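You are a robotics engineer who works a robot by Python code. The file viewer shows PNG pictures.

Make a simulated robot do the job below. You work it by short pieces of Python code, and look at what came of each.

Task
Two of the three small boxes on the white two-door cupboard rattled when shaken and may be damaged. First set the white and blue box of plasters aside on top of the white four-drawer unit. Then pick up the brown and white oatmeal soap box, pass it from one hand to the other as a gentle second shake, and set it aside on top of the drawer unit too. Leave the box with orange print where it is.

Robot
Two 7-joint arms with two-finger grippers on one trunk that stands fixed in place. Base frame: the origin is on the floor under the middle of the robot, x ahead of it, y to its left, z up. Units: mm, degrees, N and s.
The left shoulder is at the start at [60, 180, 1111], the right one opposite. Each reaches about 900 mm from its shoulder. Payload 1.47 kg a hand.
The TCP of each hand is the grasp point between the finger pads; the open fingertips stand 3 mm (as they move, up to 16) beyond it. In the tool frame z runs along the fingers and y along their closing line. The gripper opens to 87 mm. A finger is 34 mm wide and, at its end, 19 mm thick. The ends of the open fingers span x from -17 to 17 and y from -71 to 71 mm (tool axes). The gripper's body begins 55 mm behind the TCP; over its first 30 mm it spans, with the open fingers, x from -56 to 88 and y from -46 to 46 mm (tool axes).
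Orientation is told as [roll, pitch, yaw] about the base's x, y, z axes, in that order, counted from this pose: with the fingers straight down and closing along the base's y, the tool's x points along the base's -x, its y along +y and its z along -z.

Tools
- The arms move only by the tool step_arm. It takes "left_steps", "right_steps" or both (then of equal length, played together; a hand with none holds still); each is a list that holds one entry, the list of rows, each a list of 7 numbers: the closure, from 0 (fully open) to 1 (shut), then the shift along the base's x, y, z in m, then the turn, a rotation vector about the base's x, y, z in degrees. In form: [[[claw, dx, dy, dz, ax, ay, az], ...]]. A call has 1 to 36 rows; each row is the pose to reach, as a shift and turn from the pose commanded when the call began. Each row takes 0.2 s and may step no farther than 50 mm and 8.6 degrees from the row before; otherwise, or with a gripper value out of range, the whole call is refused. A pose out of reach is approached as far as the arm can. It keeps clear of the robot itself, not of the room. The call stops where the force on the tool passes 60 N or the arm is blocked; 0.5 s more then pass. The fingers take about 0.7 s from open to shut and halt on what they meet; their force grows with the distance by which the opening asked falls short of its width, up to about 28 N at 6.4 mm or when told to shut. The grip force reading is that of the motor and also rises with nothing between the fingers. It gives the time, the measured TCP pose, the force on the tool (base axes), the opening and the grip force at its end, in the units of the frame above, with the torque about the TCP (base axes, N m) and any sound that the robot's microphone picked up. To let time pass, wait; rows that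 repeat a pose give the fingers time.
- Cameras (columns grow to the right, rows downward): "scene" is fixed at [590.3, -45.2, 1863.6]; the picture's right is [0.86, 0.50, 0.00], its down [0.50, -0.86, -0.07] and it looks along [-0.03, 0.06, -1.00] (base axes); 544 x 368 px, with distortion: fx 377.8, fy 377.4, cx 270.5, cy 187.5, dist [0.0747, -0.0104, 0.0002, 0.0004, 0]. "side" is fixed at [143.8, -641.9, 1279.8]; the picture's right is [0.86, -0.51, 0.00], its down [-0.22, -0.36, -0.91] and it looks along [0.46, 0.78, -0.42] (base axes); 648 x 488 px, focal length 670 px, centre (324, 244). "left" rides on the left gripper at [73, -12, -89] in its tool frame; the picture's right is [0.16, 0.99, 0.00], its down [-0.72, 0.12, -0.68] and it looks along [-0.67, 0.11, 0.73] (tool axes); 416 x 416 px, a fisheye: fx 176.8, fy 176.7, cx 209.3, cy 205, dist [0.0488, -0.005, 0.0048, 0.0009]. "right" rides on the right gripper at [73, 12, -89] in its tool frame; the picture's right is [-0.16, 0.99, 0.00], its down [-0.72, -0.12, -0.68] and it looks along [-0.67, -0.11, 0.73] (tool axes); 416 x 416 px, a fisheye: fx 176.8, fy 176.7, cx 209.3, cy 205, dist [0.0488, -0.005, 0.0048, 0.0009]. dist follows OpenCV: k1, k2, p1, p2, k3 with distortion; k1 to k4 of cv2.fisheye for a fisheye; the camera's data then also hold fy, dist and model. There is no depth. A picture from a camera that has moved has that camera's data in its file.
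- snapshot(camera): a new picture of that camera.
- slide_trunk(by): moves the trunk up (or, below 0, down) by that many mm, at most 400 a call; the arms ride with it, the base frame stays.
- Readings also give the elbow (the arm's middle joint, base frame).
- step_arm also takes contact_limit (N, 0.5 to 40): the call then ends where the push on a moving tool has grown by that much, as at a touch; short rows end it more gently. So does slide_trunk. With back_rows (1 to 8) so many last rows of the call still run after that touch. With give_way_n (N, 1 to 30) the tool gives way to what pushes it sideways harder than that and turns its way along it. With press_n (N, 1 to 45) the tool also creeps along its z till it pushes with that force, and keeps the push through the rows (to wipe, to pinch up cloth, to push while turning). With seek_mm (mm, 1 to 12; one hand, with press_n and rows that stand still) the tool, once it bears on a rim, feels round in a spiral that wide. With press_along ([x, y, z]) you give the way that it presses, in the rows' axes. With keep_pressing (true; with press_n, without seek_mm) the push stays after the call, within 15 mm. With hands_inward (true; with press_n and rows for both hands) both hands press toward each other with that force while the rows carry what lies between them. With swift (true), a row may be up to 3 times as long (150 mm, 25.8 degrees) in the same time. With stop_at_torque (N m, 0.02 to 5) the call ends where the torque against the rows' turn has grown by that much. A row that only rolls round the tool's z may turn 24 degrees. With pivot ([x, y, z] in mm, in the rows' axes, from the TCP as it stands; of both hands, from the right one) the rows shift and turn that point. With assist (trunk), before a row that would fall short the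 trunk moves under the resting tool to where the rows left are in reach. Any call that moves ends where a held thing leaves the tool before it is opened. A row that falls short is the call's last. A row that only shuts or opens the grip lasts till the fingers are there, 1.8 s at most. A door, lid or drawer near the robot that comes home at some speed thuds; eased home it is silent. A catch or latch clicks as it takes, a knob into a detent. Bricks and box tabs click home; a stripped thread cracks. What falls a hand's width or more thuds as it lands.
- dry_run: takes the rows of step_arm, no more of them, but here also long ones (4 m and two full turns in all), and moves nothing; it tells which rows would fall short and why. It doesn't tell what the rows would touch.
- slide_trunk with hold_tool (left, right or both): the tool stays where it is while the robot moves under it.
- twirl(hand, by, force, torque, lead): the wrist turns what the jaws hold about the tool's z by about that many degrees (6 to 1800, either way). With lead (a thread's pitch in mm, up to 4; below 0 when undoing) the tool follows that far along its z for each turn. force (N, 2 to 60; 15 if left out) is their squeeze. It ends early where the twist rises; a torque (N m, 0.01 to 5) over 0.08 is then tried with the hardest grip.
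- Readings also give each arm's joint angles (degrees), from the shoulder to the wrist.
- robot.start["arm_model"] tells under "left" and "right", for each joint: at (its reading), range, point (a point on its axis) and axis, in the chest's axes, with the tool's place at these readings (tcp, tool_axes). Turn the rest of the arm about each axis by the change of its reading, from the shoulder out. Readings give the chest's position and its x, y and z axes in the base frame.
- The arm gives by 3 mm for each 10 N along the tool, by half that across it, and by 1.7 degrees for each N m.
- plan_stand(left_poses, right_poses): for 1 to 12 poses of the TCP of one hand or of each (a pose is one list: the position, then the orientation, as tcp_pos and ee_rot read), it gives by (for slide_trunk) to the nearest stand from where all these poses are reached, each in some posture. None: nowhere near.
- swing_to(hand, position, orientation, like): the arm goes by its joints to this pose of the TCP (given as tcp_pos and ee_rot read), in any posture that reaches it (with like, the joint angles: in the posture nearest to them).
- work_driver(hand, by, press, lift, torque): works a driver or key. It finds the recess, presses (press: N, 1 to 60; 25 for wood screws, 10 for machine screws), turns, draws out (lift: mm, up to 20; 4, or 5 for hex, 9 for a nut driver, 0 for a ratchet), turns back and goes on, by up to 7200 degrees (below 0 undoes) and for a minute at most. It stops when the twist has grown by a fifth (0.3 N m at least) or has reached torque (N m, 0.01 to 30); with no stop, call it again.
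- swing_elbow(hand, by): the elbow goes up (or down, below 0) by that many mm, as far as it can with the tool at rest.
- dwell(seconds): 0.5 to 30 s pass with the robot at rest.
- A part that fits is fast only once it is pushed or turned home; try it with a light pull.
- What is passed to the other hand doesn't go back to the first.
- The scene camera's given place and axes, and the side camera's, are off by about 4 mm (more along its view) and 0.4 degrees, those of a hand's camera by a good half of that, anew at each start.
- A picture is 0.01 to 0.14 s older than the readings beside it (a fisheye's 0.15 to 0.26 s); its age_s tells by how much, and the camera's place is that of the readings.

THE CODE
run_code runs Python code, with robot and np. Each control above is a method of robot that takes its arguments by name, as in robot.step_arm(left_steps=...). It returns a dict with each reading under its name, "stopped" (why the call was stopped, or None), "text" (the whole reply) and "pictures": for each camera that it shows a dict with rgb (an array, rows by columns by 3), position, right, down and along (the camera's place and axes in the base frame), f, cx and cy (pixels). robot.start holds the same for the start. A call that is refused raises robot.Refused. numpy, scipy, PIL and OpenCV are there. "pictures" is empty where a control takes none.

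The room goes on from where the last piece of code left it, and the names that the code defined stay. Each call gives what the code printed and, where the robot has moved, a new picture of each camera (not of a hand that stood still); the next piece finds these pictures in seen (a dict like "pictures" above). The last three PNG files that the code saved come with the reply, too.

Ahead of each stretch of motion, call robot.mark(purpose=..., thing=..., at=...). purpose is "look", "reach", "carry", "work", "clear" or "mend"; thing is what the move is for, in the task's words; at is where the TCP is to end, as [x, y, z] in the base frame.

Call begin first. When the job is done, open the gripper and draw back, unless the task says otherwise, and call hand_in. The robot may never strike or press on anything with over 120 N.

Request:
begin()

```text
The code runs in /workdir/runs/start0.
time_s: 0.0
left_tcp_pos: [446.7, 126.4, 1125.8]
left_ee_rot: [-0.1, 0.0, 0.0]
left_ft_force: [0.1, 0.4, 0.9]
left_torque: [0.01, 0.02, -0.01]
left_opening: 86.6
left_grip_force: 0.1
left_joint angles: [-17.3, 12.3, 0.0, 114.5, -21.9, 61.2, 29.3]
left_elbow: [170.5, 269.8, 1447.7]
right_tcp_pos: [446.5, -328.7, 1035.3]
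right_ee_rot: [0.0, 0.1, 0.0]
right_ft_force: [0.6, 0.0, 0.8]
right_torque: [-0.01, 0.01, 0.01]
right_opening: 86.6
right_grip_force: 0.1
right_joint angles: [3.7, 13.0, -12.3, 116.8, -22.8, 47.2, -0.3]
right_elbow: [174.8, -312.8, 1431.7]
trunk travel left (down, up): [-110.0, 120.0]
chest position: [29.6, 0.5, 1110.0]
chest axes: [[1.0, 0.0, 0.0], [0.0, 1.0, 0.0], [0.0, 0.0, 1.0]]
at 0 s; pictures: scene, right, left, side
```

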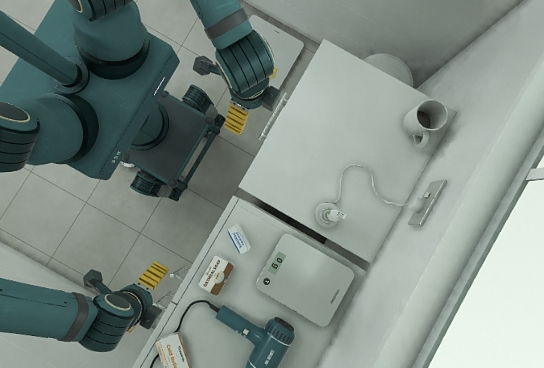

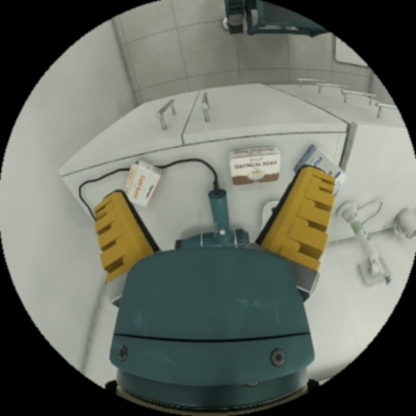

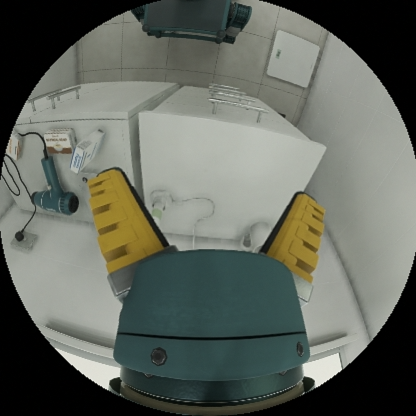

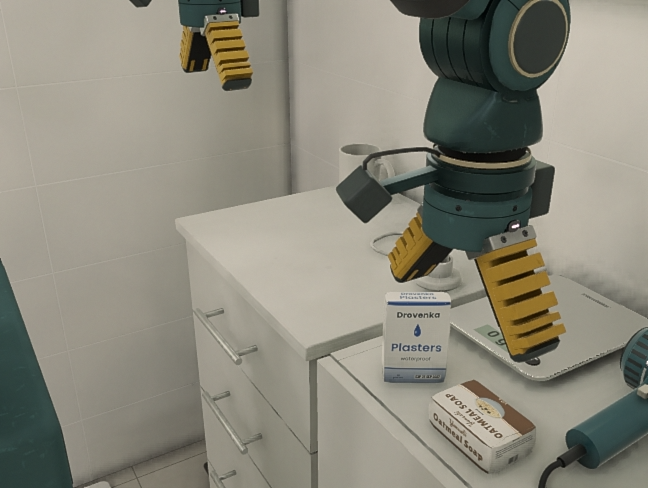

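```python
import numpy as np, cv2
from PIL import Image
S=robot.start
print(S.keys())
for k,p in S['pictures'].items():
    print(k,{a:(b if a!='rgb' else b.shape) for a,b in p.items()})
print(S['arm_model'])
def save(p,name,box=None,s=3):
    im=Image.fromarray(p['rgb'])
    if box: im=im.crop(box)
    im=im.resize((int(im.width*s),int(im.height*s)),Image.BICUBIC); im.save(name)
P0=S['pictures']
save(P0['scene'],'sc.png',s=3)
save(P0['side'],'sd.png',(340,250,600,488),5)
save(P0['scene'],'sc2.png',(170,190,300,320),9)
```

```text
dict_keys(['stopped', 'text', 'time_s', 'left_tcp_pos', 'left_ee_rot', 'left_ft_force', 'left_torque', 'left_opening', 'left_grip_force', 'left_joint angles', 'left_elbow', 'right_tcp_pos', 'right_ee_rot', 'right_ft_force', 'right_torque', 'right_opening', 'right_grip_force', 'right_joint angles', 'right_elbow', 'trunk travel left (down, up)', 'chest position', 'chest axes', 'pictures', 'arm_model'])
scene {'position': array([ 590.3,  -45.2, 1863.6]), 'right': array([0.8638, 0.5039, 0.    ]), 'down': array([ 0.5028, -0.8619, -0.0654]), 'along': array([-0.033 ,  0.0565, -0.9979]), 'f': 377.8, 'cx': 270.5, 'cy': 187.5, 'fy': 377.4, 'dist': array([ 0.0747, -0.0104,  0.0002,  0.0004,  0.    ]), 'model': 'radial', 'age_s': 0.121, 'rgb': (368, 544, 3)}
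right {'position': array([ 373.8, -318.2, 1125. ]), 'right': array([0.1559, 0.9877, 0.0011]), 'down': array([ 0.7231, -0.1149,  0.6811]), 'along': array([ 0.6729, -0.1054, -0.7321]), 'f': 176.8, 'cx': 209.3, 'cy': 205.0, 'fy': 176.7, 'dist': array([ 0.0488, -0.005 ,  0.0048,  0.0009]), 'model': 'fisheye', 'age_s': 0.221, 'rgb': (416, 416, 3)}
left {'position': array([ 372.5,  116.6, 1214.8]), 'right': array([-1.581e-01,  9.874e-01,  7.000e-04]), 'down': array([0.724 , 0.1154, 0.6801]), 'along': array([ 0.6715,  0.1081, -0.7331]), 'f': 176.8, 'cx': 209.3, 'cy': 205.0, 'fy': 176.7, 'dist': array([ 0.0488, -0.005 ,  0.0048,  0.0009]), 'model': 'fisheye', 'age_s': 0.206, 'rgb': (416, 416, 3)}
side {'position': array([ 143.8, -641.9, 1279.8]), 'right': array([ 0.8588, -0.5123,  0.    ]), 'down': array([-0.2151, -0.3607, -0.9075]), 'along': array([ 0.4649,  0.7794, -0.42  ]), 'f': 670.4, 'cx': 324.0, 'cy': 244.0, 'age_s': 0.089, 'rgb': (488, 648, 3)}
{'left': {'at': [-17.27, 12.28, 0.05, 114.53, -21.94, 61.24, 29.32], 'range': [[-129.0, 129.0], [-84.0, 118.0], [-147.0, 147.0], [2.0, 147.0], [-164.0, 164.0], [-115.0, 115.0], [-172.0, 172.0]], 'point': [[30.0, 122.9, -155.6], [30.0, 179.7, 0.0], [52.2, 209.8, 102.6], [138.9, 267.1, 338.3], [242.6, 224.9, 317.0], [417.2, 126.9, 207.1], [417.2, 126.9, 137.1]], 'axis': [[0.0, 0.3429, 0.9394], [0.2968, 0.897, -0.3274], [-0.2031, -0.2758, -0.9395], [0.2976, 0.8968, -0.3275], [-0.7644, 0.4293, 0.481], [0.4897, 0.8719, 0.0], [0.0, 0.0001, 1.0]], 'slides': [False, False, False, False, False, False, False], 'tcp': [417.2, 126.8, 14.7], 'tool_axes': [[-1.0, -0.0001, 0.0], [-0.0001, 1.0, 0.0], [0.0, -0.0001, -1.0]]}, 'right': {'at': [3.68, 13.03, -12.26, 116.85, -22.83, 47.21, -0.35], 'range': [[-129.0, 129.0], [-84.0, 118.0], [-147.0, 147.0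], [2.0, 147.0], [-164.0, 164.0], [-115.0, 115.0], [-172.0, 172.0]], 'point': [[30.0, -122.9, -155.6], [30.0, -179.7, 0.0], [54.6, -217.7, 99.4], [147.1, -313.0, 320.1], [249.4, -328.2, 272.4], [417.0, -329.2, 117.2], [417.0, -329.2, 47.2]], 'axis': [[0.0, 0.3429, -0.9394], [0.0642, 0.9374, 0.3422], [0.2251, -0.3477, 0.9102], [0.2691, 0.92, 0.2849], [0.7339, -0.0043, -0.6793], [0.006, 1.0, 0.0002], [0.0, 0.0002, -1.0]], 'slides': [False, False, False, False, False, False, False], 'tcp': [417.0, -329.1, -75.2], 'tool_axes': [[-1.0, 0.0, 0.0], [0.0, 1.0, 0.0002], [0.0, 0.0002, -1.0]]}}
at 0 s; pictures: sc.png, sd.png, sc2.png
```

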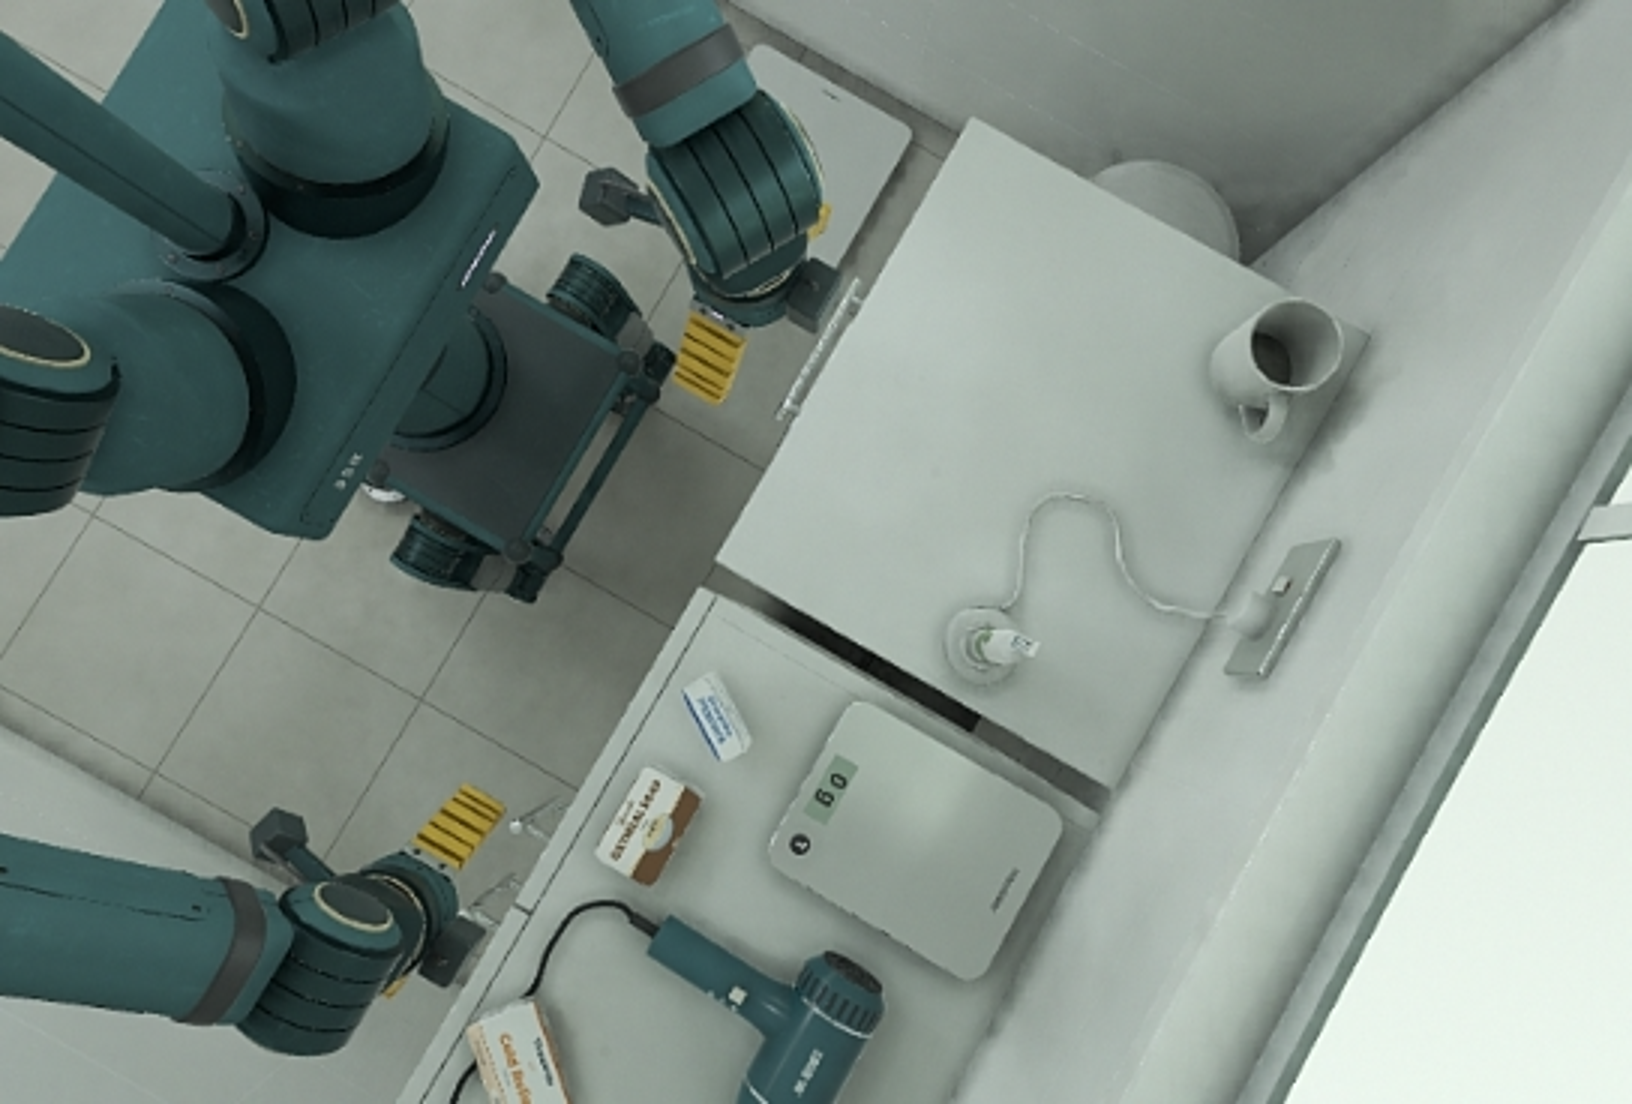

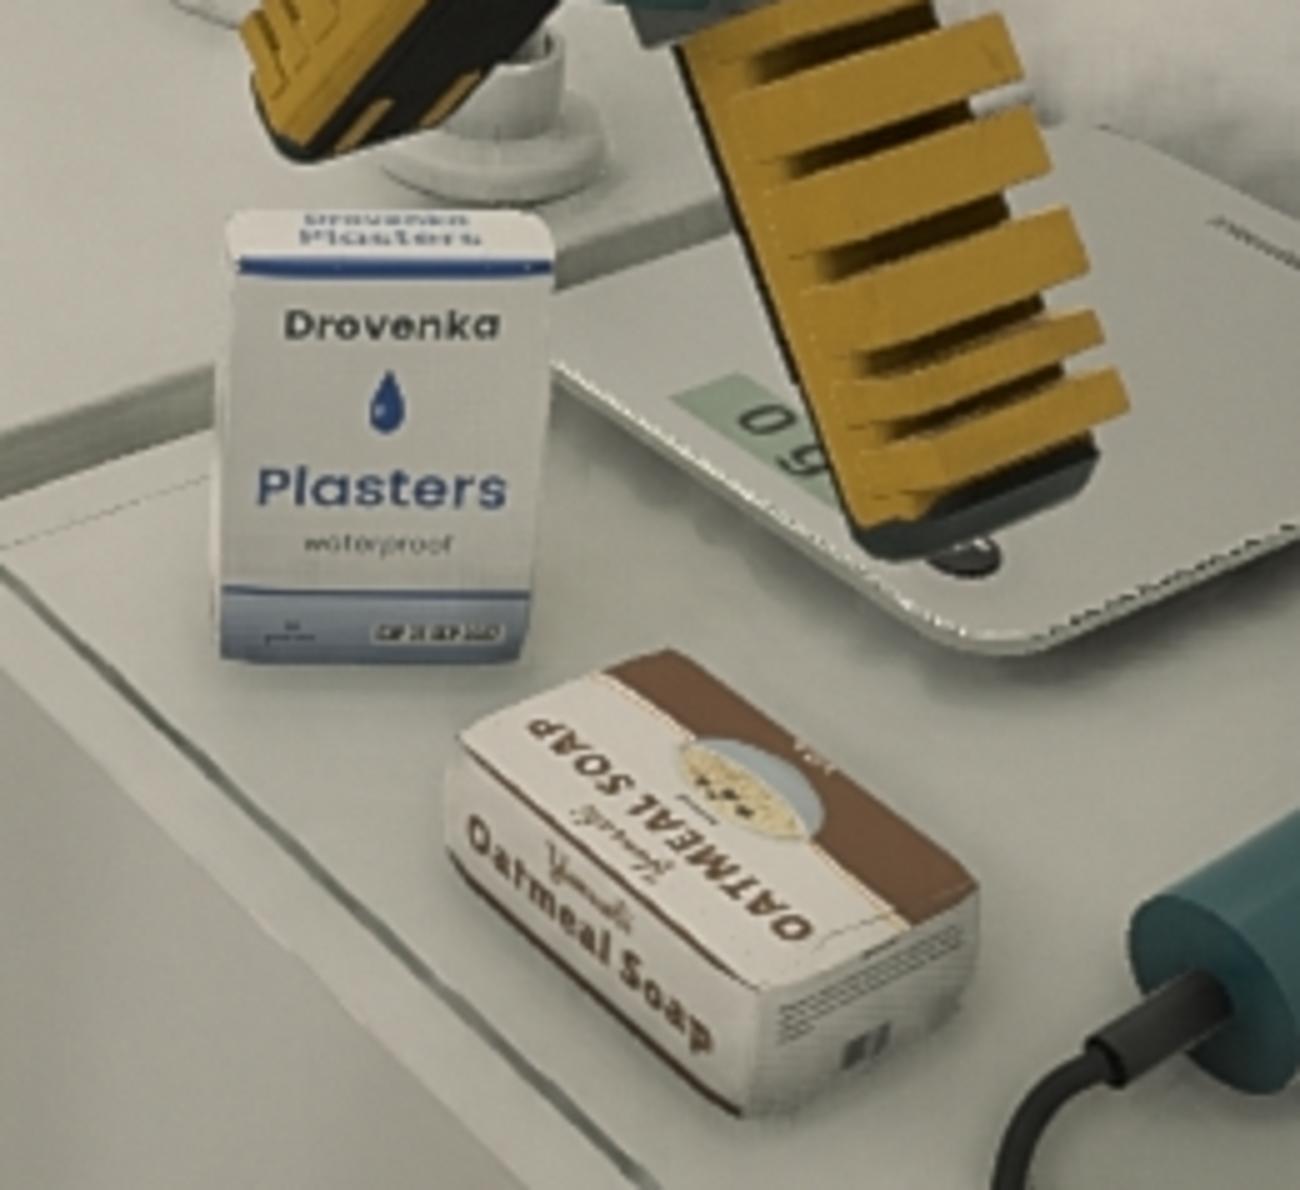

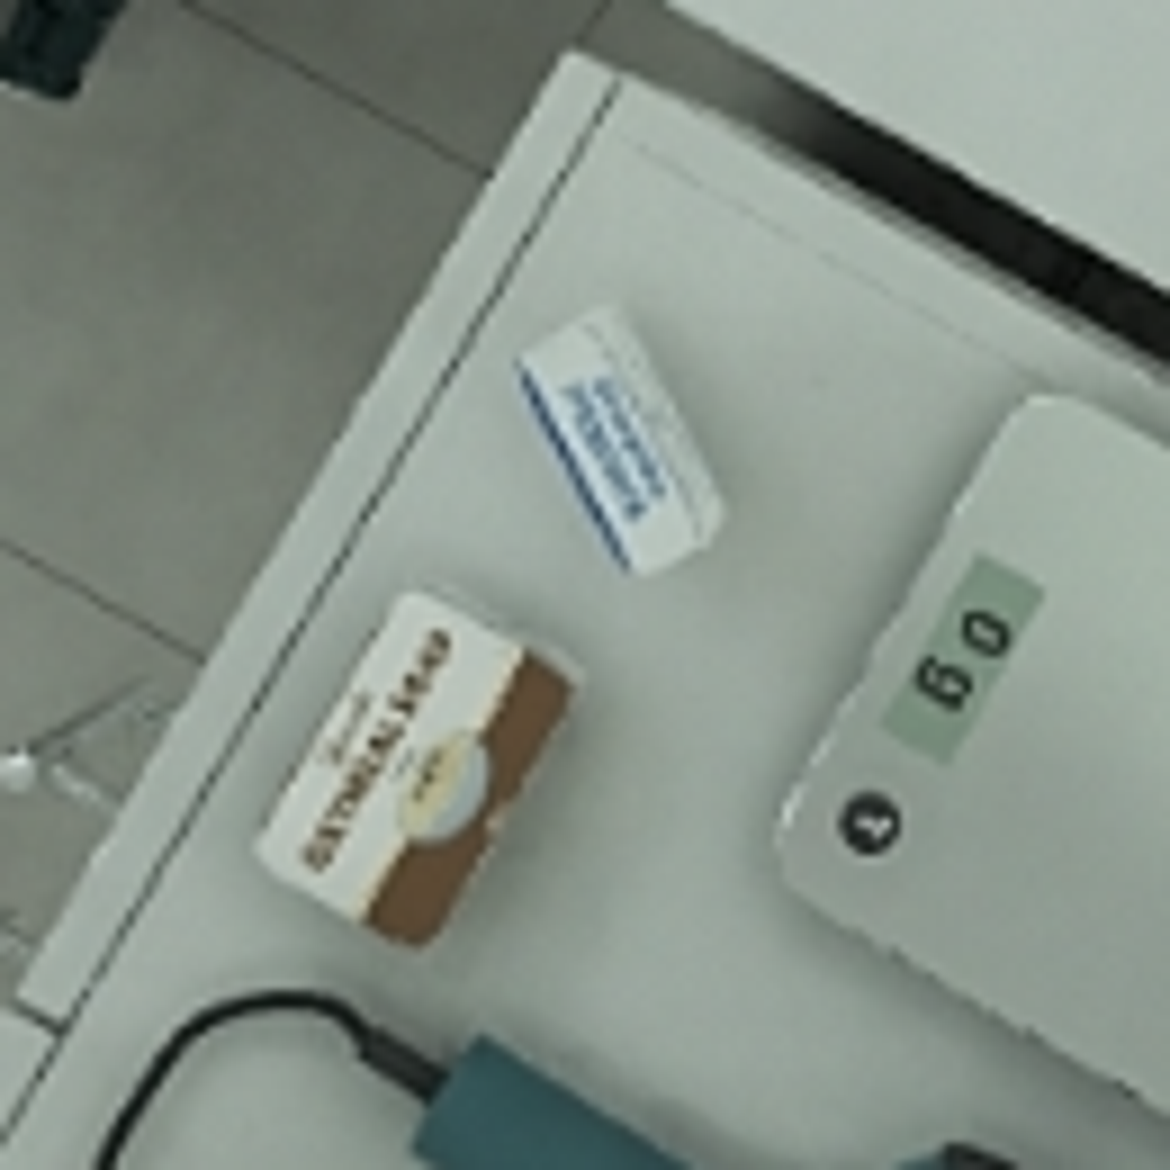

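```python
def ray(p,u,v):
    fx=p['f'];fy=p.get('fy',fx)
    K=np.array([[fx,0,p['cx']],[0,fy,p['cy']],[0,0,1.]])
    pt=np.array([[[u,v]]],float)
    m=p.get('model')
    if m=='fisheye': x,y=cv2.fisheye.undistortPoints(pt,K,np.array(p['dist'],float))[0,0]
    elif m=='radial': x,y=cv2.undistortPoints(pt,K,np.array(p['dist'],float))[0,0]
    else: x,y=(u-p['cx'])/fx,(v-p['cy'])/fy
    d=x*np.array(p['right'])+y*np.array(p['down'])+np.array(p['along'])
    return np.array(p['position'],float),d/np.linalg.norm(d)
def proj(p,X):
    X=np.atleast_2d(np.array(X,float))
    Rm=np.array([p['right'],p['down'],p['along']])
    c=(X-p['position'])@Rm.T
    fx=p['f'];fy=p.get('fy',fx)
    K=np.array([[fx,0,p['cx']],[0,fy,p['cy']],[0,0,1.]])
    m=p.get('model')
    if m=='fisheye':
        r=np.hypot(c[:,0],c[:,1]);th=np.arctan2(r,c[:,2]);k=p['dist']
        td=th*(1+k[0]*th**2+k[1]*th**4+k[2]*th**6+k[3]*th**8)
        return np.c_[fx*td*c[:,0]/r+p['cx'],fy*td*c[:,1]/r+p['cy']]
    d=np.array(p['dist'],float) if m=='radial' else np.zeros(5)
    return cv2.projectPoints(c,np.zeros(3),np.zeros(3),K,d)[0][:,0]
def tri(*rs):
    A=np.zeros((3,3));b=np.zeros(3)
    for o,d in rs:
        M=np.eye(3)-np.outer(d,d);A+=M;b+=M@o
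    X=np.linalg.solve(A,b)
    return X.round(1),[round(float(np.linalg.norm(np.cross(X-o,d))),1) for o,d in rs]
def onz(p,u,v,z):
    o,d=ray(p,u,v);return (o+d*(z-o[2])/d[2]).round(1)
sc,sd=P0['scene'],P0['side']
a=lambda x,y:(170+(x+.5)/9-.5,190+(y+.5)/9-.5)
b=lambda x,y:(340+(x+.5)/5-.5,250+(y+.5)/5-.5)
c=lambda x,y:((x+.5)/3-.5,(y+.5)/3-.5)
print('pl front top L',tri(ray(sc,*a(512,365)),ray(sd,*b(235,277))))
print('pl front top R',tri(ray(sc,*a(628,578)),ray(sd,*b(556,277))))
print('pl back top L',tri(ray(sc,*a(595,318)),ray(sd,*b(228,212))))
print('pl back top R',tri(ray(sc,*a(710,540)),ray(sd,*b(545,210))))
print('soap near-left',tri(ray(sc,*a(403,588)),ray(sd,*b(457,737))))
print('soap far-left',tri(ray(sc,*a(580,680)),ray(sd,*b(670,646))))
print('soap far-right',tri(ray(sc,*a(423,955)),ray(sd,*b(982,884))))
print('soap near-right',tri(ray(sc,*a(250,855)),ray(sd,*b(765,992))))
print('drawer corner FR',tri(ray(sc,*c(717,560)),ray(sd,305,349)))
print('drawer corner FL',tri(ray(sc,*c(971,118)),ray(sd,175.5,220)))
print('cupb corner',tri(ray(sc,*a(568,48)),ray(sd,317,360)))
save(sd,'sd.png',(150,120,480,400),4)
save(P0['right'],'r.png',(150,80,400,300),5)
save(P0['left'],'l.png',(0,60,340,280),4)
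```

```text
pl front top L (array([ 519.5, -139.5,  919.2]), [1.7, 1.7])
pl front top R (array([ 577.4, -174.2,  919.2]), [2.8, 2.8])
pl back top L (array([ 533.1, -117.1,  920.6]), [2.2, 2.2])
pl back top R (array([ 591.6, -153.7,  921.8]), [2.8, 2.8])
soap near-left (array([ 520.5, -218.9,  850.2]), [2.5, 2.5])
soap far-left (array([ 579.5, -216.5,  849.1]), [3.2, 3.2])
soap far-right (array([ 579.2, -306. ,  849.8]), [1.9, 1.9])
soap near-right (array([ 521.4, -306.9,  850.4]), [2.4, 2.4])
drawer corner FR (array([479.4, -28.9, 813.7]), [2.4, 2.4])
drawer corner FL (array([477.9, 448.5, 816. ]), [5.8, 5.8])
cupb corner (array([478.2, -58.4, 815.4]), [3.4, 3.4])
at 0 s; pictures: sd.png, r.png, l.png
```

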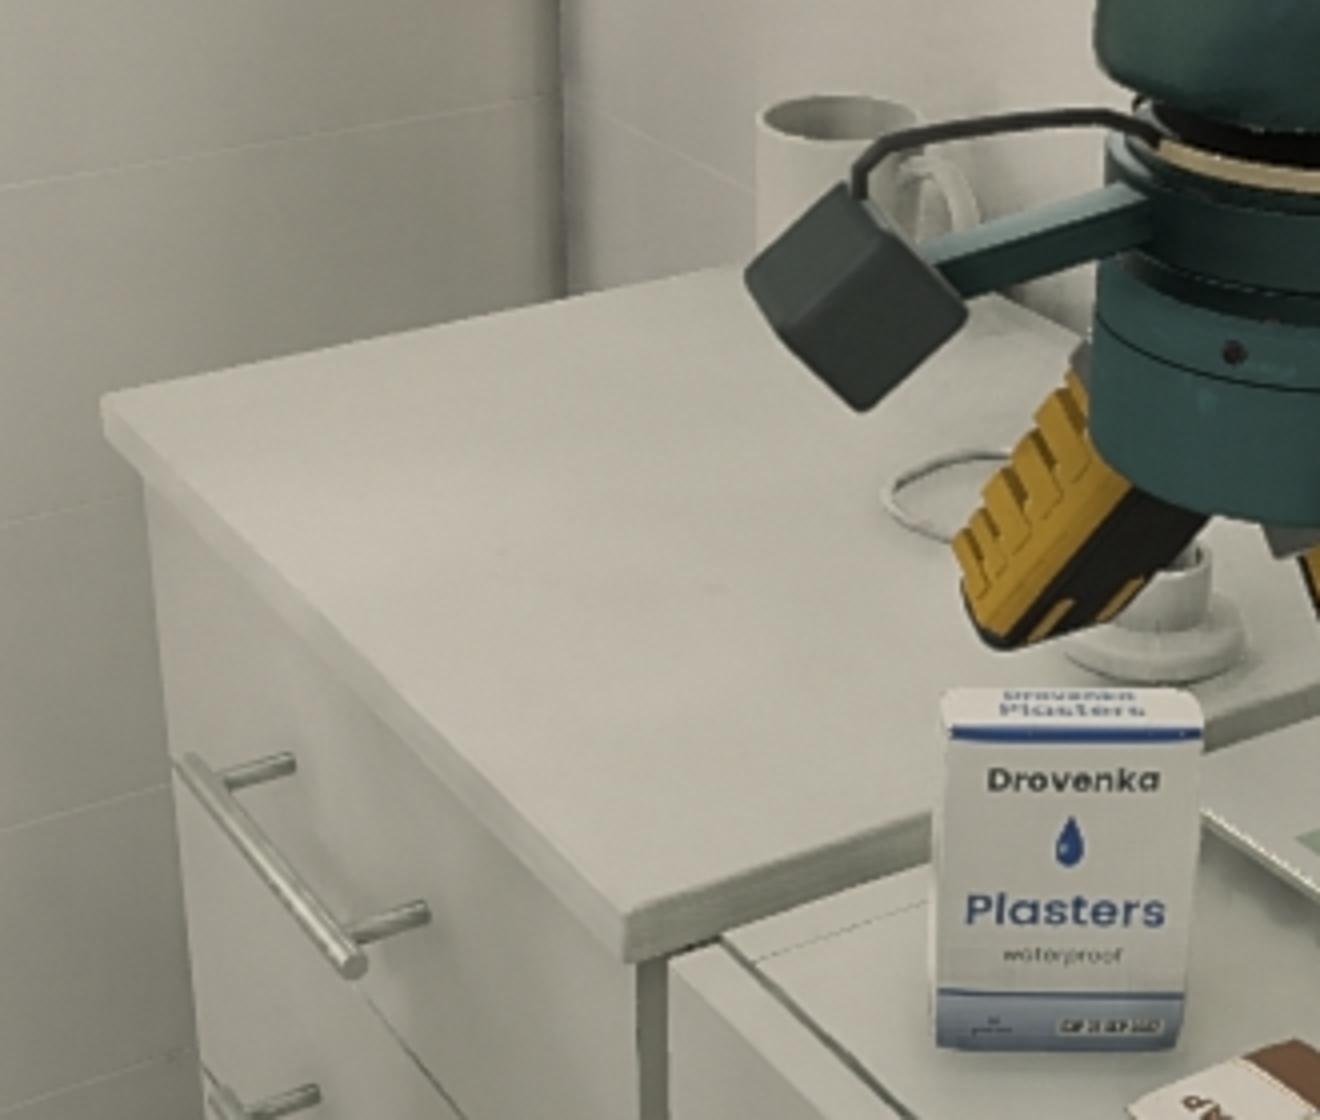

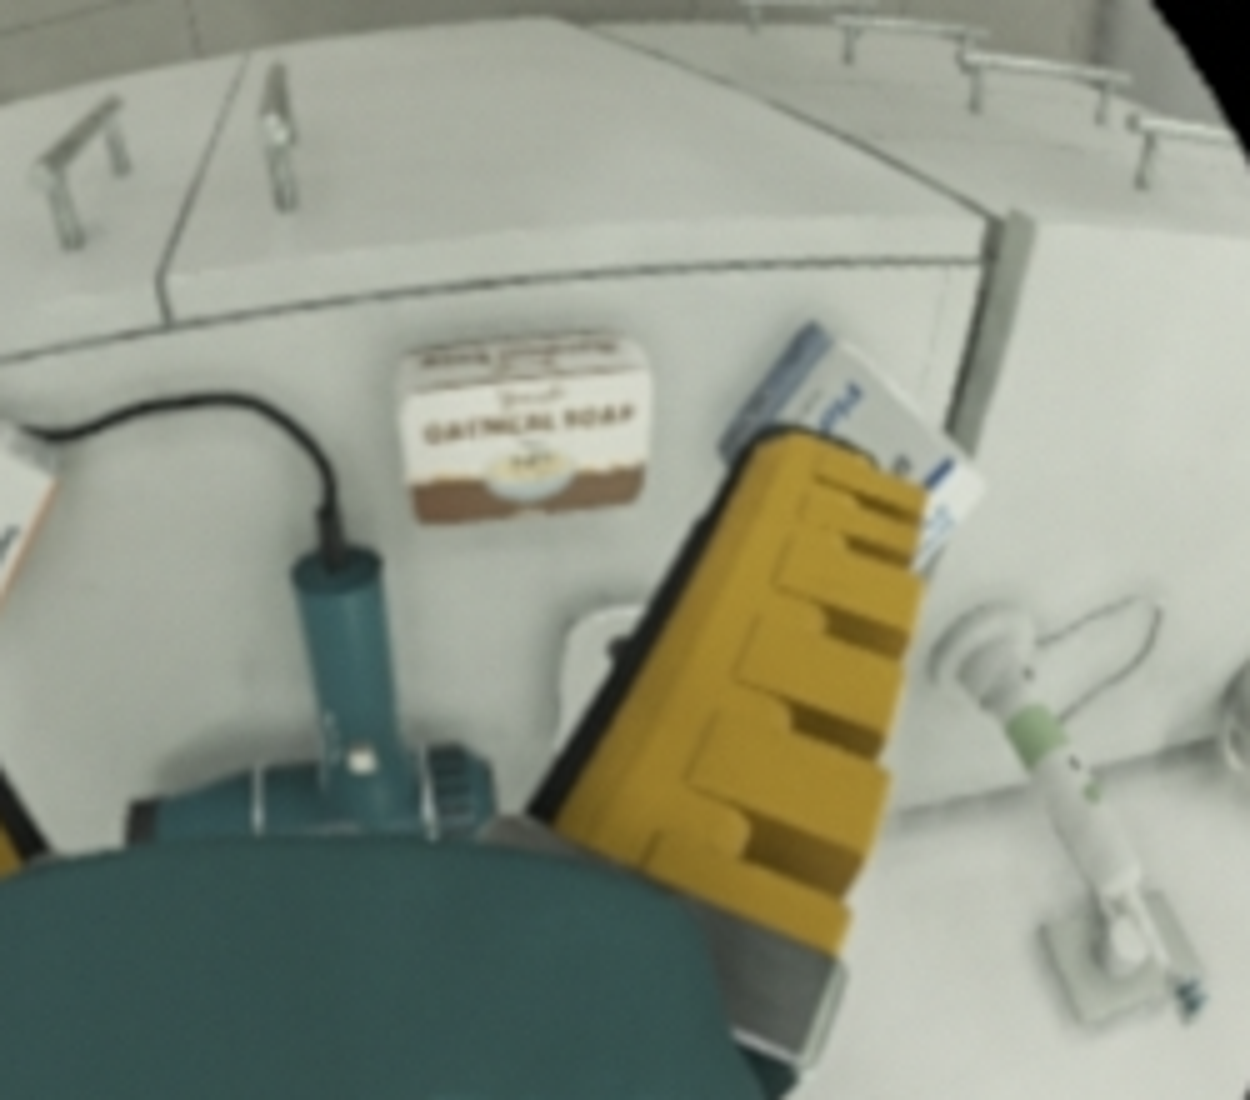

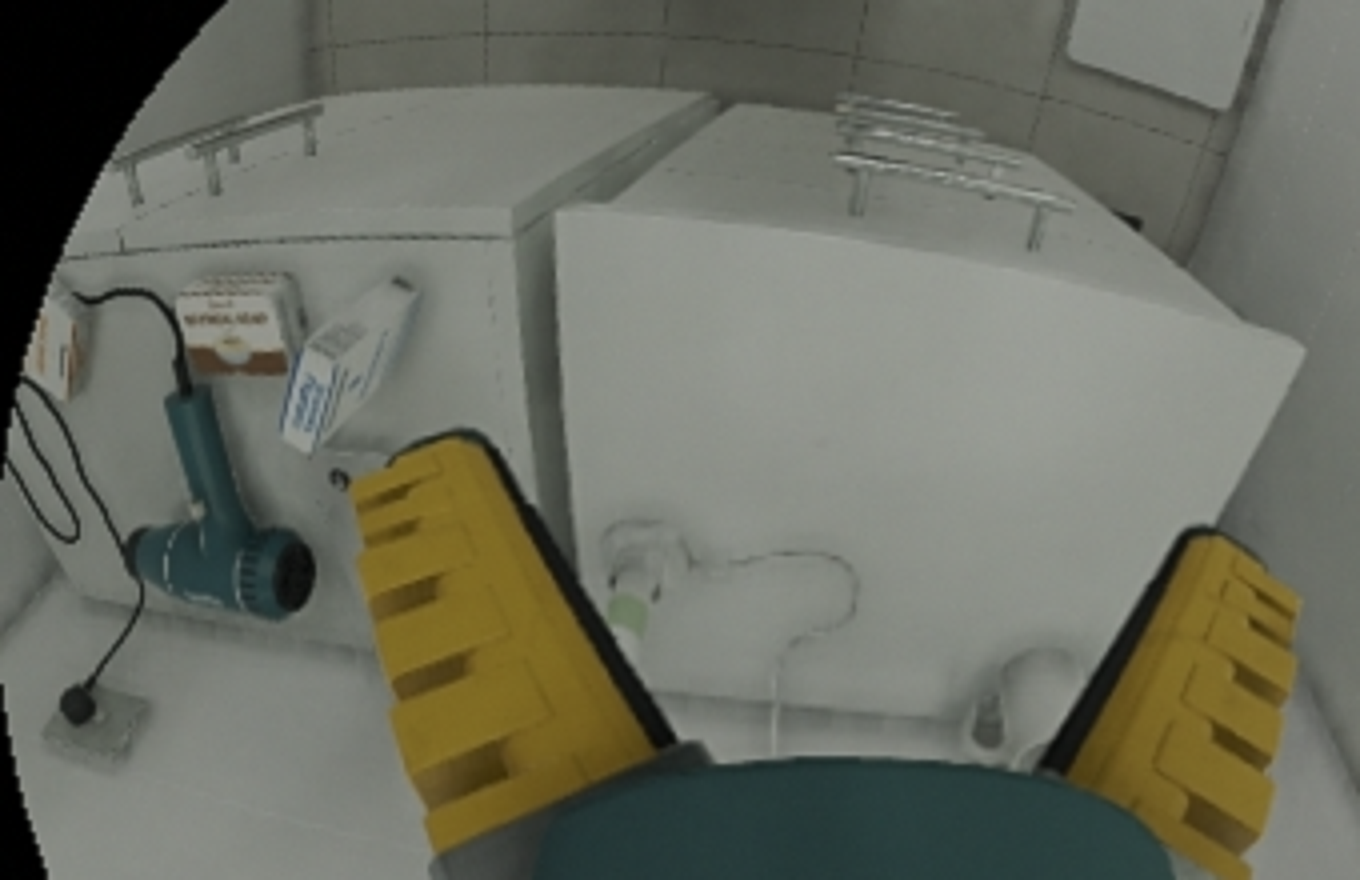

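```python
rc,lc=P0['right'],P0['left']
r_=lambda x,y:(150+(x+.5)/5-.5,80+(y+.5)/5-.5)
l_=lambda x,y:((x+.5)/4-.5,60+(y+.5)/4-.5)
e=lambda x,y:(150+(x+.5)/4-.5,120+(y+.5)/4-.5)
obs={
'plFL':dict(scene=a(512,365),side=b(235,277),right=r_(940,457),left=l_(299,347)),
'plFR':dict(scene=a(628,580),side=b(556,277),left=l_(277,438)),
'plBL':dict(scene=a(595,318),side=b(228,212),right=r_(986,488),left=l_(335,360)),
'plBR':dict(scene=a(710,540),side=b(545,210),left=l_(308,456)),
'plFLb':dict(side=b(220,661),right=r_(814,319)),
'soNL':dict(scene=a(403,588),side=b(457,737),right=r_(653,372),left=l_(273,293)),
'soFL':dict(scene=a(580,680),side=b(670,646),right=r_(643,502),left=l_(287,374)),
'soFR':dict(scene=a(423,955),side=b(982,884),right=r_(416,527),left=l_(192,374)),
'soNR':dict(scene=a(250,855),side=b(765,992),right=r_(398,394),left=l_(176,297)),
'drFR':dict(scene=c(717,560),side=e(625,917),right=r_(1035,217),left=l_(555,211)),
'drFL':dict(scene=c(971,118),side=e(103,400),left=l_(1305,348)),
'cuFL':dict(scene=a(568,48),side=e(672,957),right=r_(985,220),left=l_(513,208)),
'door':dict(scene=a(60,1032),right=r_(168,324),left=l_(123,252)),
}
for k,o in obs.items(): print(k,tri(*[ray(P0[n],*uv) for n,uv in o.items()]))
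from scipy.optimize import least_squares
from scipy.spatial.transform import Rotation as Rot
def adj(p,v):
    q=dict(p);Rm=Rot.from_rotvec(np.radians(v[3:])).as_matrix()
    q['position']=p['position']+v[:3]
    for k in('right','down','along'):q[k]=Rm@p[k]
    return q
names=['scene','side','right','left'];keys=list(obs)
X0=np.array([tri(*[ray(P0[n],*uv) for n,uv in obs[k].items()])[0] for k in keys])
def res(x):
    r=[];C={}
    for i,n in enumerate(names):
        v=x[6*i:6*i+6];C[n]=adj(P0[n],v);s=1 if i<2 else .55
        r+=list(v[:3]/(3*s))+list(v[3:]/(.3*s))
    for j,k in enumerate(keys):
        for n,uv in obs[k].items(): r+=list((proj(C[n],x[24+3*j:27+3*j])[0]-uv)/.8)
    return r
sol=least_squares(res,np.r_[np.zeros(24),X0.ravel()],loss='soft_l1')
print(sol.x[:24].reshape(4,6).round(2),sol.cost)
for j,k in enumerate(keys):print(k,sol.x[24+3*j:27+3*j].round(1))
ADJ={n:sol.x[6*i:6*i+6] for i,n in enumerate(names)}
print('brush head',tri(ray(sc,*c(1025,645)),ray(rc,*r_(1190,1005))))
print('brush base',onz(sc,*c(980,645),820))
for q in [(1030,520),(1070,495),(1250,370),(1369,333),(1110,790),(650,940),(770,860),(850,705)]: print(q,onz(sc,*c(*q),817))
```

```text
plFL (array([ 520.9, -139.2,  920.4]), [2.8, 1.8, 0.6, 2.3])
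plFR (array([ 578.8, -174.1,  920.5]), [3.5, 2.3, 2.7])
plBL (array([ 532.4, -117.3,  921.5]), [1.9, 2.6, 1.9, 2.3])
plBR (array([ 591.6, -153.8,  922.1]), [2.9, 2.7, 0.2])
plFLb (array([ 528.5, -128.4,  808.5]), [1.8, 1.8])
soNL (array([ 522.4, -216.2,  848.9]), [4.2, 3.0, 2.8, 2.3])
soFL (array([ 579.4, -216. ,  850.9]), [3.0, 3.8, 2.0, 0.6])
soFR (array([ 579.4, -305.8,  851.8]), [2.2, 2.4, 1.2, 1.4])
soNR (array([ 522.8, -306. ,  848.4]), [3.3, 2.3, 0.7, 1.8])
drFR (array([479.7, -28.6, 814.9]), [2.4, 3.5, 2.0, 1.2])
drFL (array([477.7, 448.8, 816.8]), [5.3, 6.0, 0.9])
cuFL (array([479.5, -56.4, 815.8]), [4.2, 4.0, 1.1, 1.9])
door (array([ 496.8, -385.8,  817.2]), [1.5, 0.6, 1.6])
[[ 0.33 -0.07 -0.62 -0.03 -0.14 -0.11]
 [ 0.07 -0.55  1.24  0.13  0.03  0.25]
 [-0.2   0.18 -0.3  -0.02 -0.01 -0.01]
 [ 0.08  0.01  0.14  0.    0.01 -0.02]] 11.418993002190986
plFL [ 520.5 -138.4  920.8]
plFR [ 578.4 -173.   921.1]
plBL [ 532.6 -116.6  922.7]
plBR [ 591.8 -152.7  923.7]
plFLb [ 524.  -131.7  815. ]
soNL [ 523.2 -215.2  849.2]
soFL [ 580.1 -215.5  851.1]
soFR [ 579.4 -304.8  851.8]
soNR [ 522.6 -305.4  850.8]
drFR [479.7 -28.1 815.7]
drFL [477.6 449.  818.3]
cuFL [480.1 -55.7 816.7]
door [ 497.6 -386.6  815.7]
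brush head (array([ 723.9,   25.5, 1055.1]), [1.3, 1.3])
brush base [726.1  26.5 820. ]
(1030, 520) [709.1 150.3 817. ]
(1070, 495) [729.4 189.  817. ]
(1250, 370) [814.4 372.6 817. ]
(1369, 333) [890.4 455.5 817. ]
(1110, 790) [892.2 -27.9 817. ]
(650, 940) [ 600.5 -352.2  817. ]
(770, 860) [ 658.1 -237.9  817. ]
(850, 705) [650.9 -81.  817. ]
at 0 s; pictures: none, as the robot has not moved
```

```python
SC,SD=adj(sc,ADJ['scene']),adj(sd,ADJ['side'])
R0=np.diag([-1.,1,-1])
def Rof(rpy): return Rot.from_euler('xyz',rpy,degrees=True).as_matrix()@R0
def rpyof(R): return Rot.from_matrix(R@R0.T).as_euler('xyz',degrees=True)
save(sd,'a.png',(320,40,600,380),4)
save(sd,'b.png',(110,0,280,110),7)
save(sc,'c.png',(70,245,190,365),9)
```

```text
at 0 s; pictures: a.png, b.png, c.png
```

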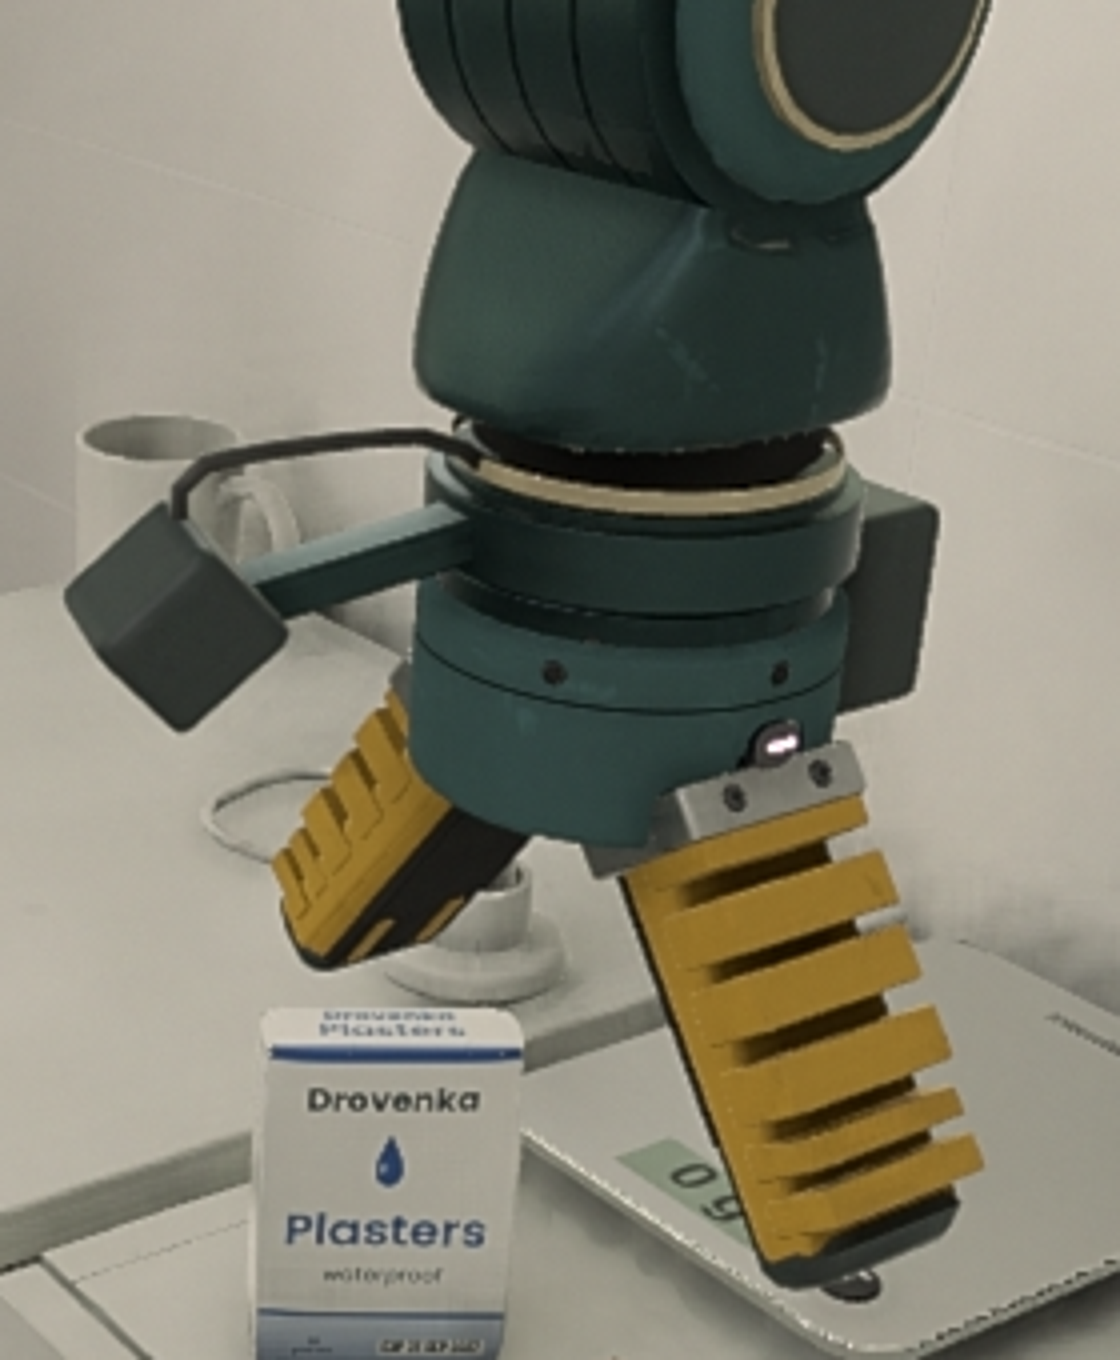

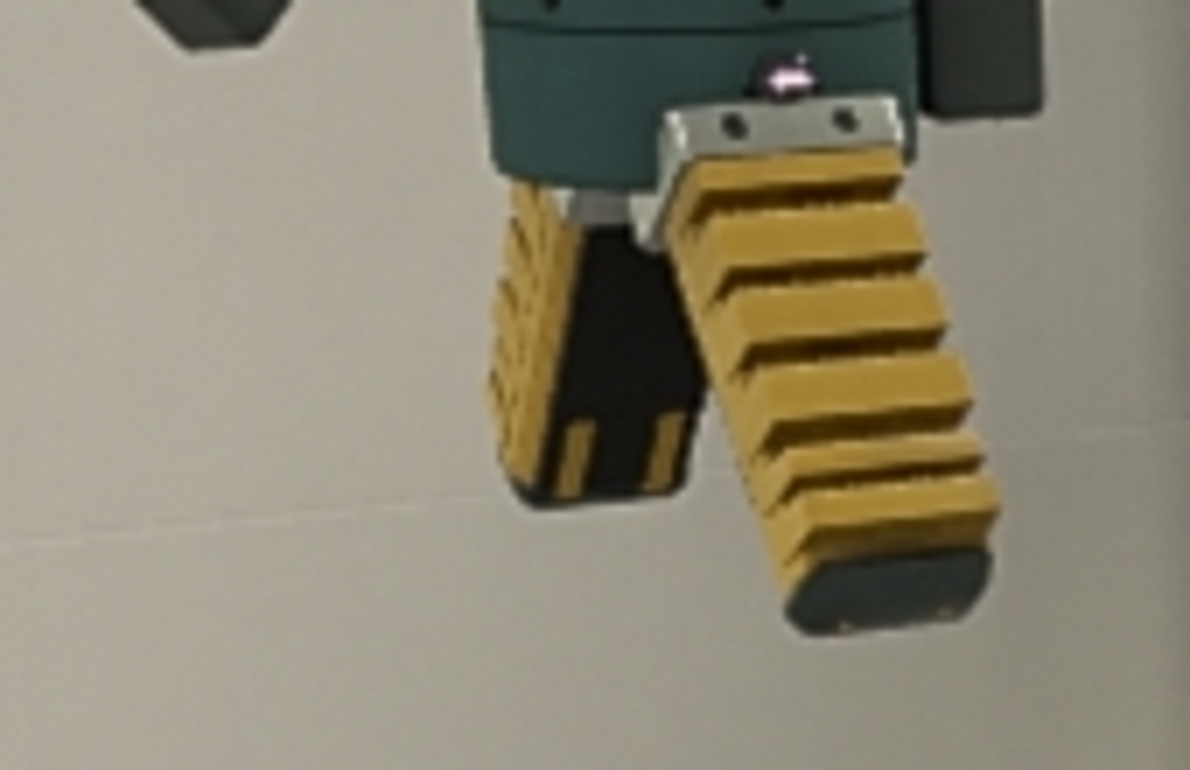

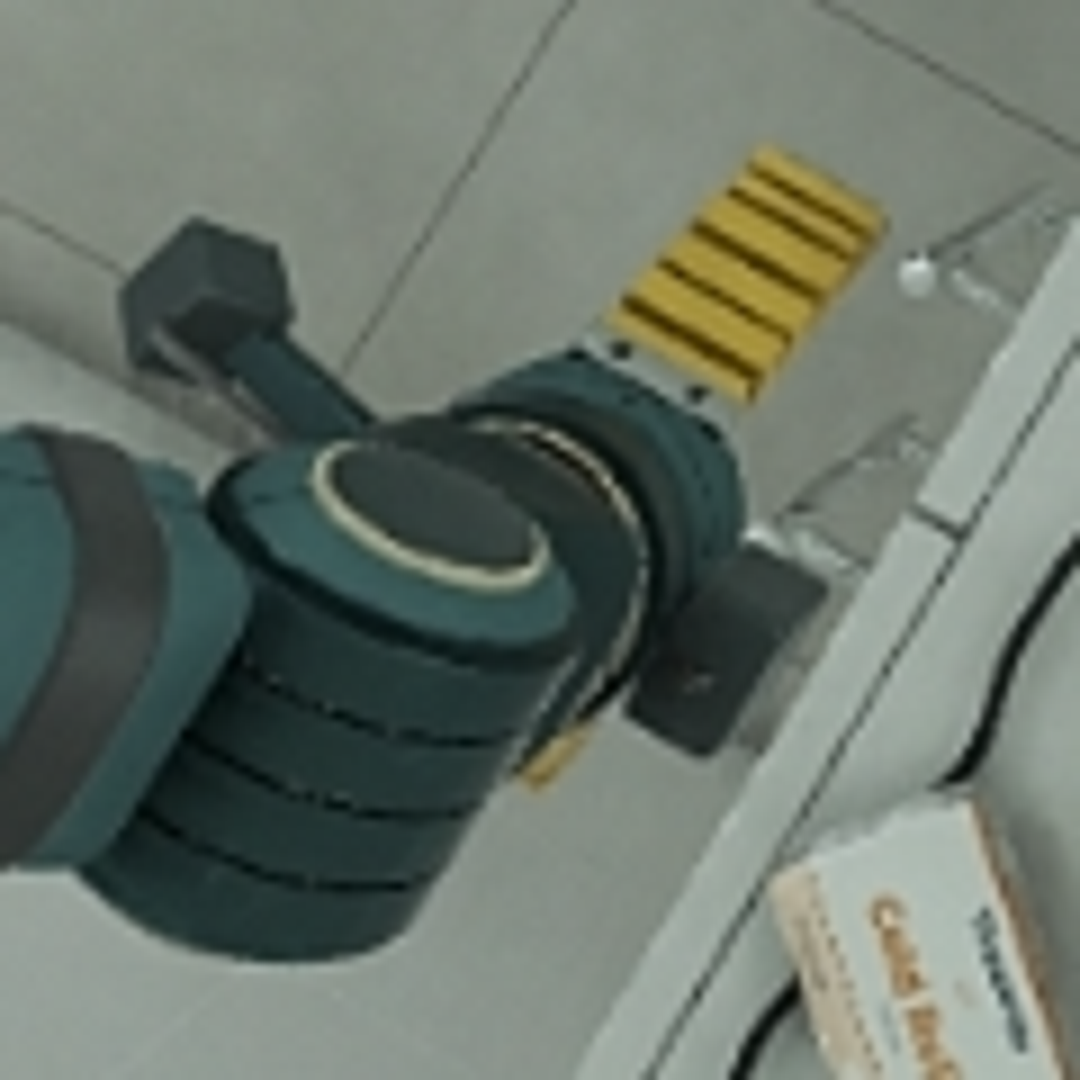

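```python
def intool(p,uv,T,R,ax,val):
    o,d=ray(p,*uv);o=R.T@(o-T);d=R.T@d
    return (o+d*(val-o[ax])/d[ax]).round(1)
TR=np.array(S['right_tcp_pos']);RR=Rof(S['right_ee_rot'])
g=lambda x,y:(320+(x+.5)/4-.5,40+(y+.5)/4-.5)
print('near finger inner root',intool(SD,g(620,880),TR,RR,0,17),'tip',intool(SD,g(770,1275),TR,RR,0,17))
print('far finger inner tip',intool(SD,g(325,968),TR,RR,0,15),'root',intool(SD,g(455,803),TR,RR,0,17))
for y in(-15,-20):print('block',intool(SD,g(915,693),TR,RR,1,y),intool(SD,g(940,505),TR,RR,1,y))
print('cam low',intool(SD,g(182,733),TR,RR,1,0),'out',intool(SD,g(97,648),TR,RR,1,2),intool(SD,g(65,597),TR,RR,1,27))
print('body low',intool(SD,g(410,760),TR,RR,1,22))
TL=np.array(S['left_tcp_pos']);RL=Rof(S['left_ee_rot'])
h=lambda x,y:(110+(x+.5)/7-.5,(y+.5)/7-.5)
print('L block',intool(SD,h(1043,112),TL,RL,1,-18), 'tip',intool(SD,h(540,505),TL,RL,1,50),intool(SD,h(680,493),TL,RL,1,50))
print('from hand cam',intool(rc,r_(530,810),TR,RR,0,16),intool(rc,r_(745,440),TR,RR,0,16))
for th in (0,20,30):
    print(th,robot.plan_stand(right_poses=[[551,-283,835]+list(rpyof(Rot.from_euler('x',th,degrees=True).as_matrix()@Rof([0,0,90])))])['text'])
for th in (30,45):
    print(th,robot.plan_stand(left_poses=[[560,100,835]+list(rpyof(Rot.from_euler('x',-th,degrees=True).as_matrix()@Rof([0,0,-90])))])['text'])
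print(robot.dry_run(left_steps=[[[0,.109,-.271,-.14,0,0,-31],[0,.109,-.271,-.225,0,0,-31],[0,.109,-.271,-.17,0,0,-31],[0,.13,.2,-.17,0,0,-31],[0,.13,.2,-.225,0,0,-31]]]))
```

```text
near finger inner root [ 17.  -23.6 -52.2] tip [ 17.  -65.8   0.3]
far finger inner tip [15.  55.7  0.8] root [ 17.   18.7 -49.6]
block [-58.  -15.  -66.8] [ -57.1  -15.  -101.8]
block [-51.9 -20.  -69.8] [ -51.1  -20.  -104.2]
cam low [ 88.5   0.  -85.1] out [ 102.9    2.  -101.2] [ 93.1  27.  -99.7]
body low [ 25.1  22.  -58.4]
L block [-51.3 -18.  -69.6] tip [18.5 50.  -0.8] [-7.9 50.  -0.4]
from hand cam [ 16.   19.5 -51.4] [16.  55.3 -4.4]
0 by: 0.0
20 by: 0.0
30 by: 0.0
30 by: 0.0
45 by: 0.0
{'stopped': None, 'text': 'every row is in reach', 'every row is in reach': '', 'pictures': {}}
at 0 s; pictures: scene, side
```

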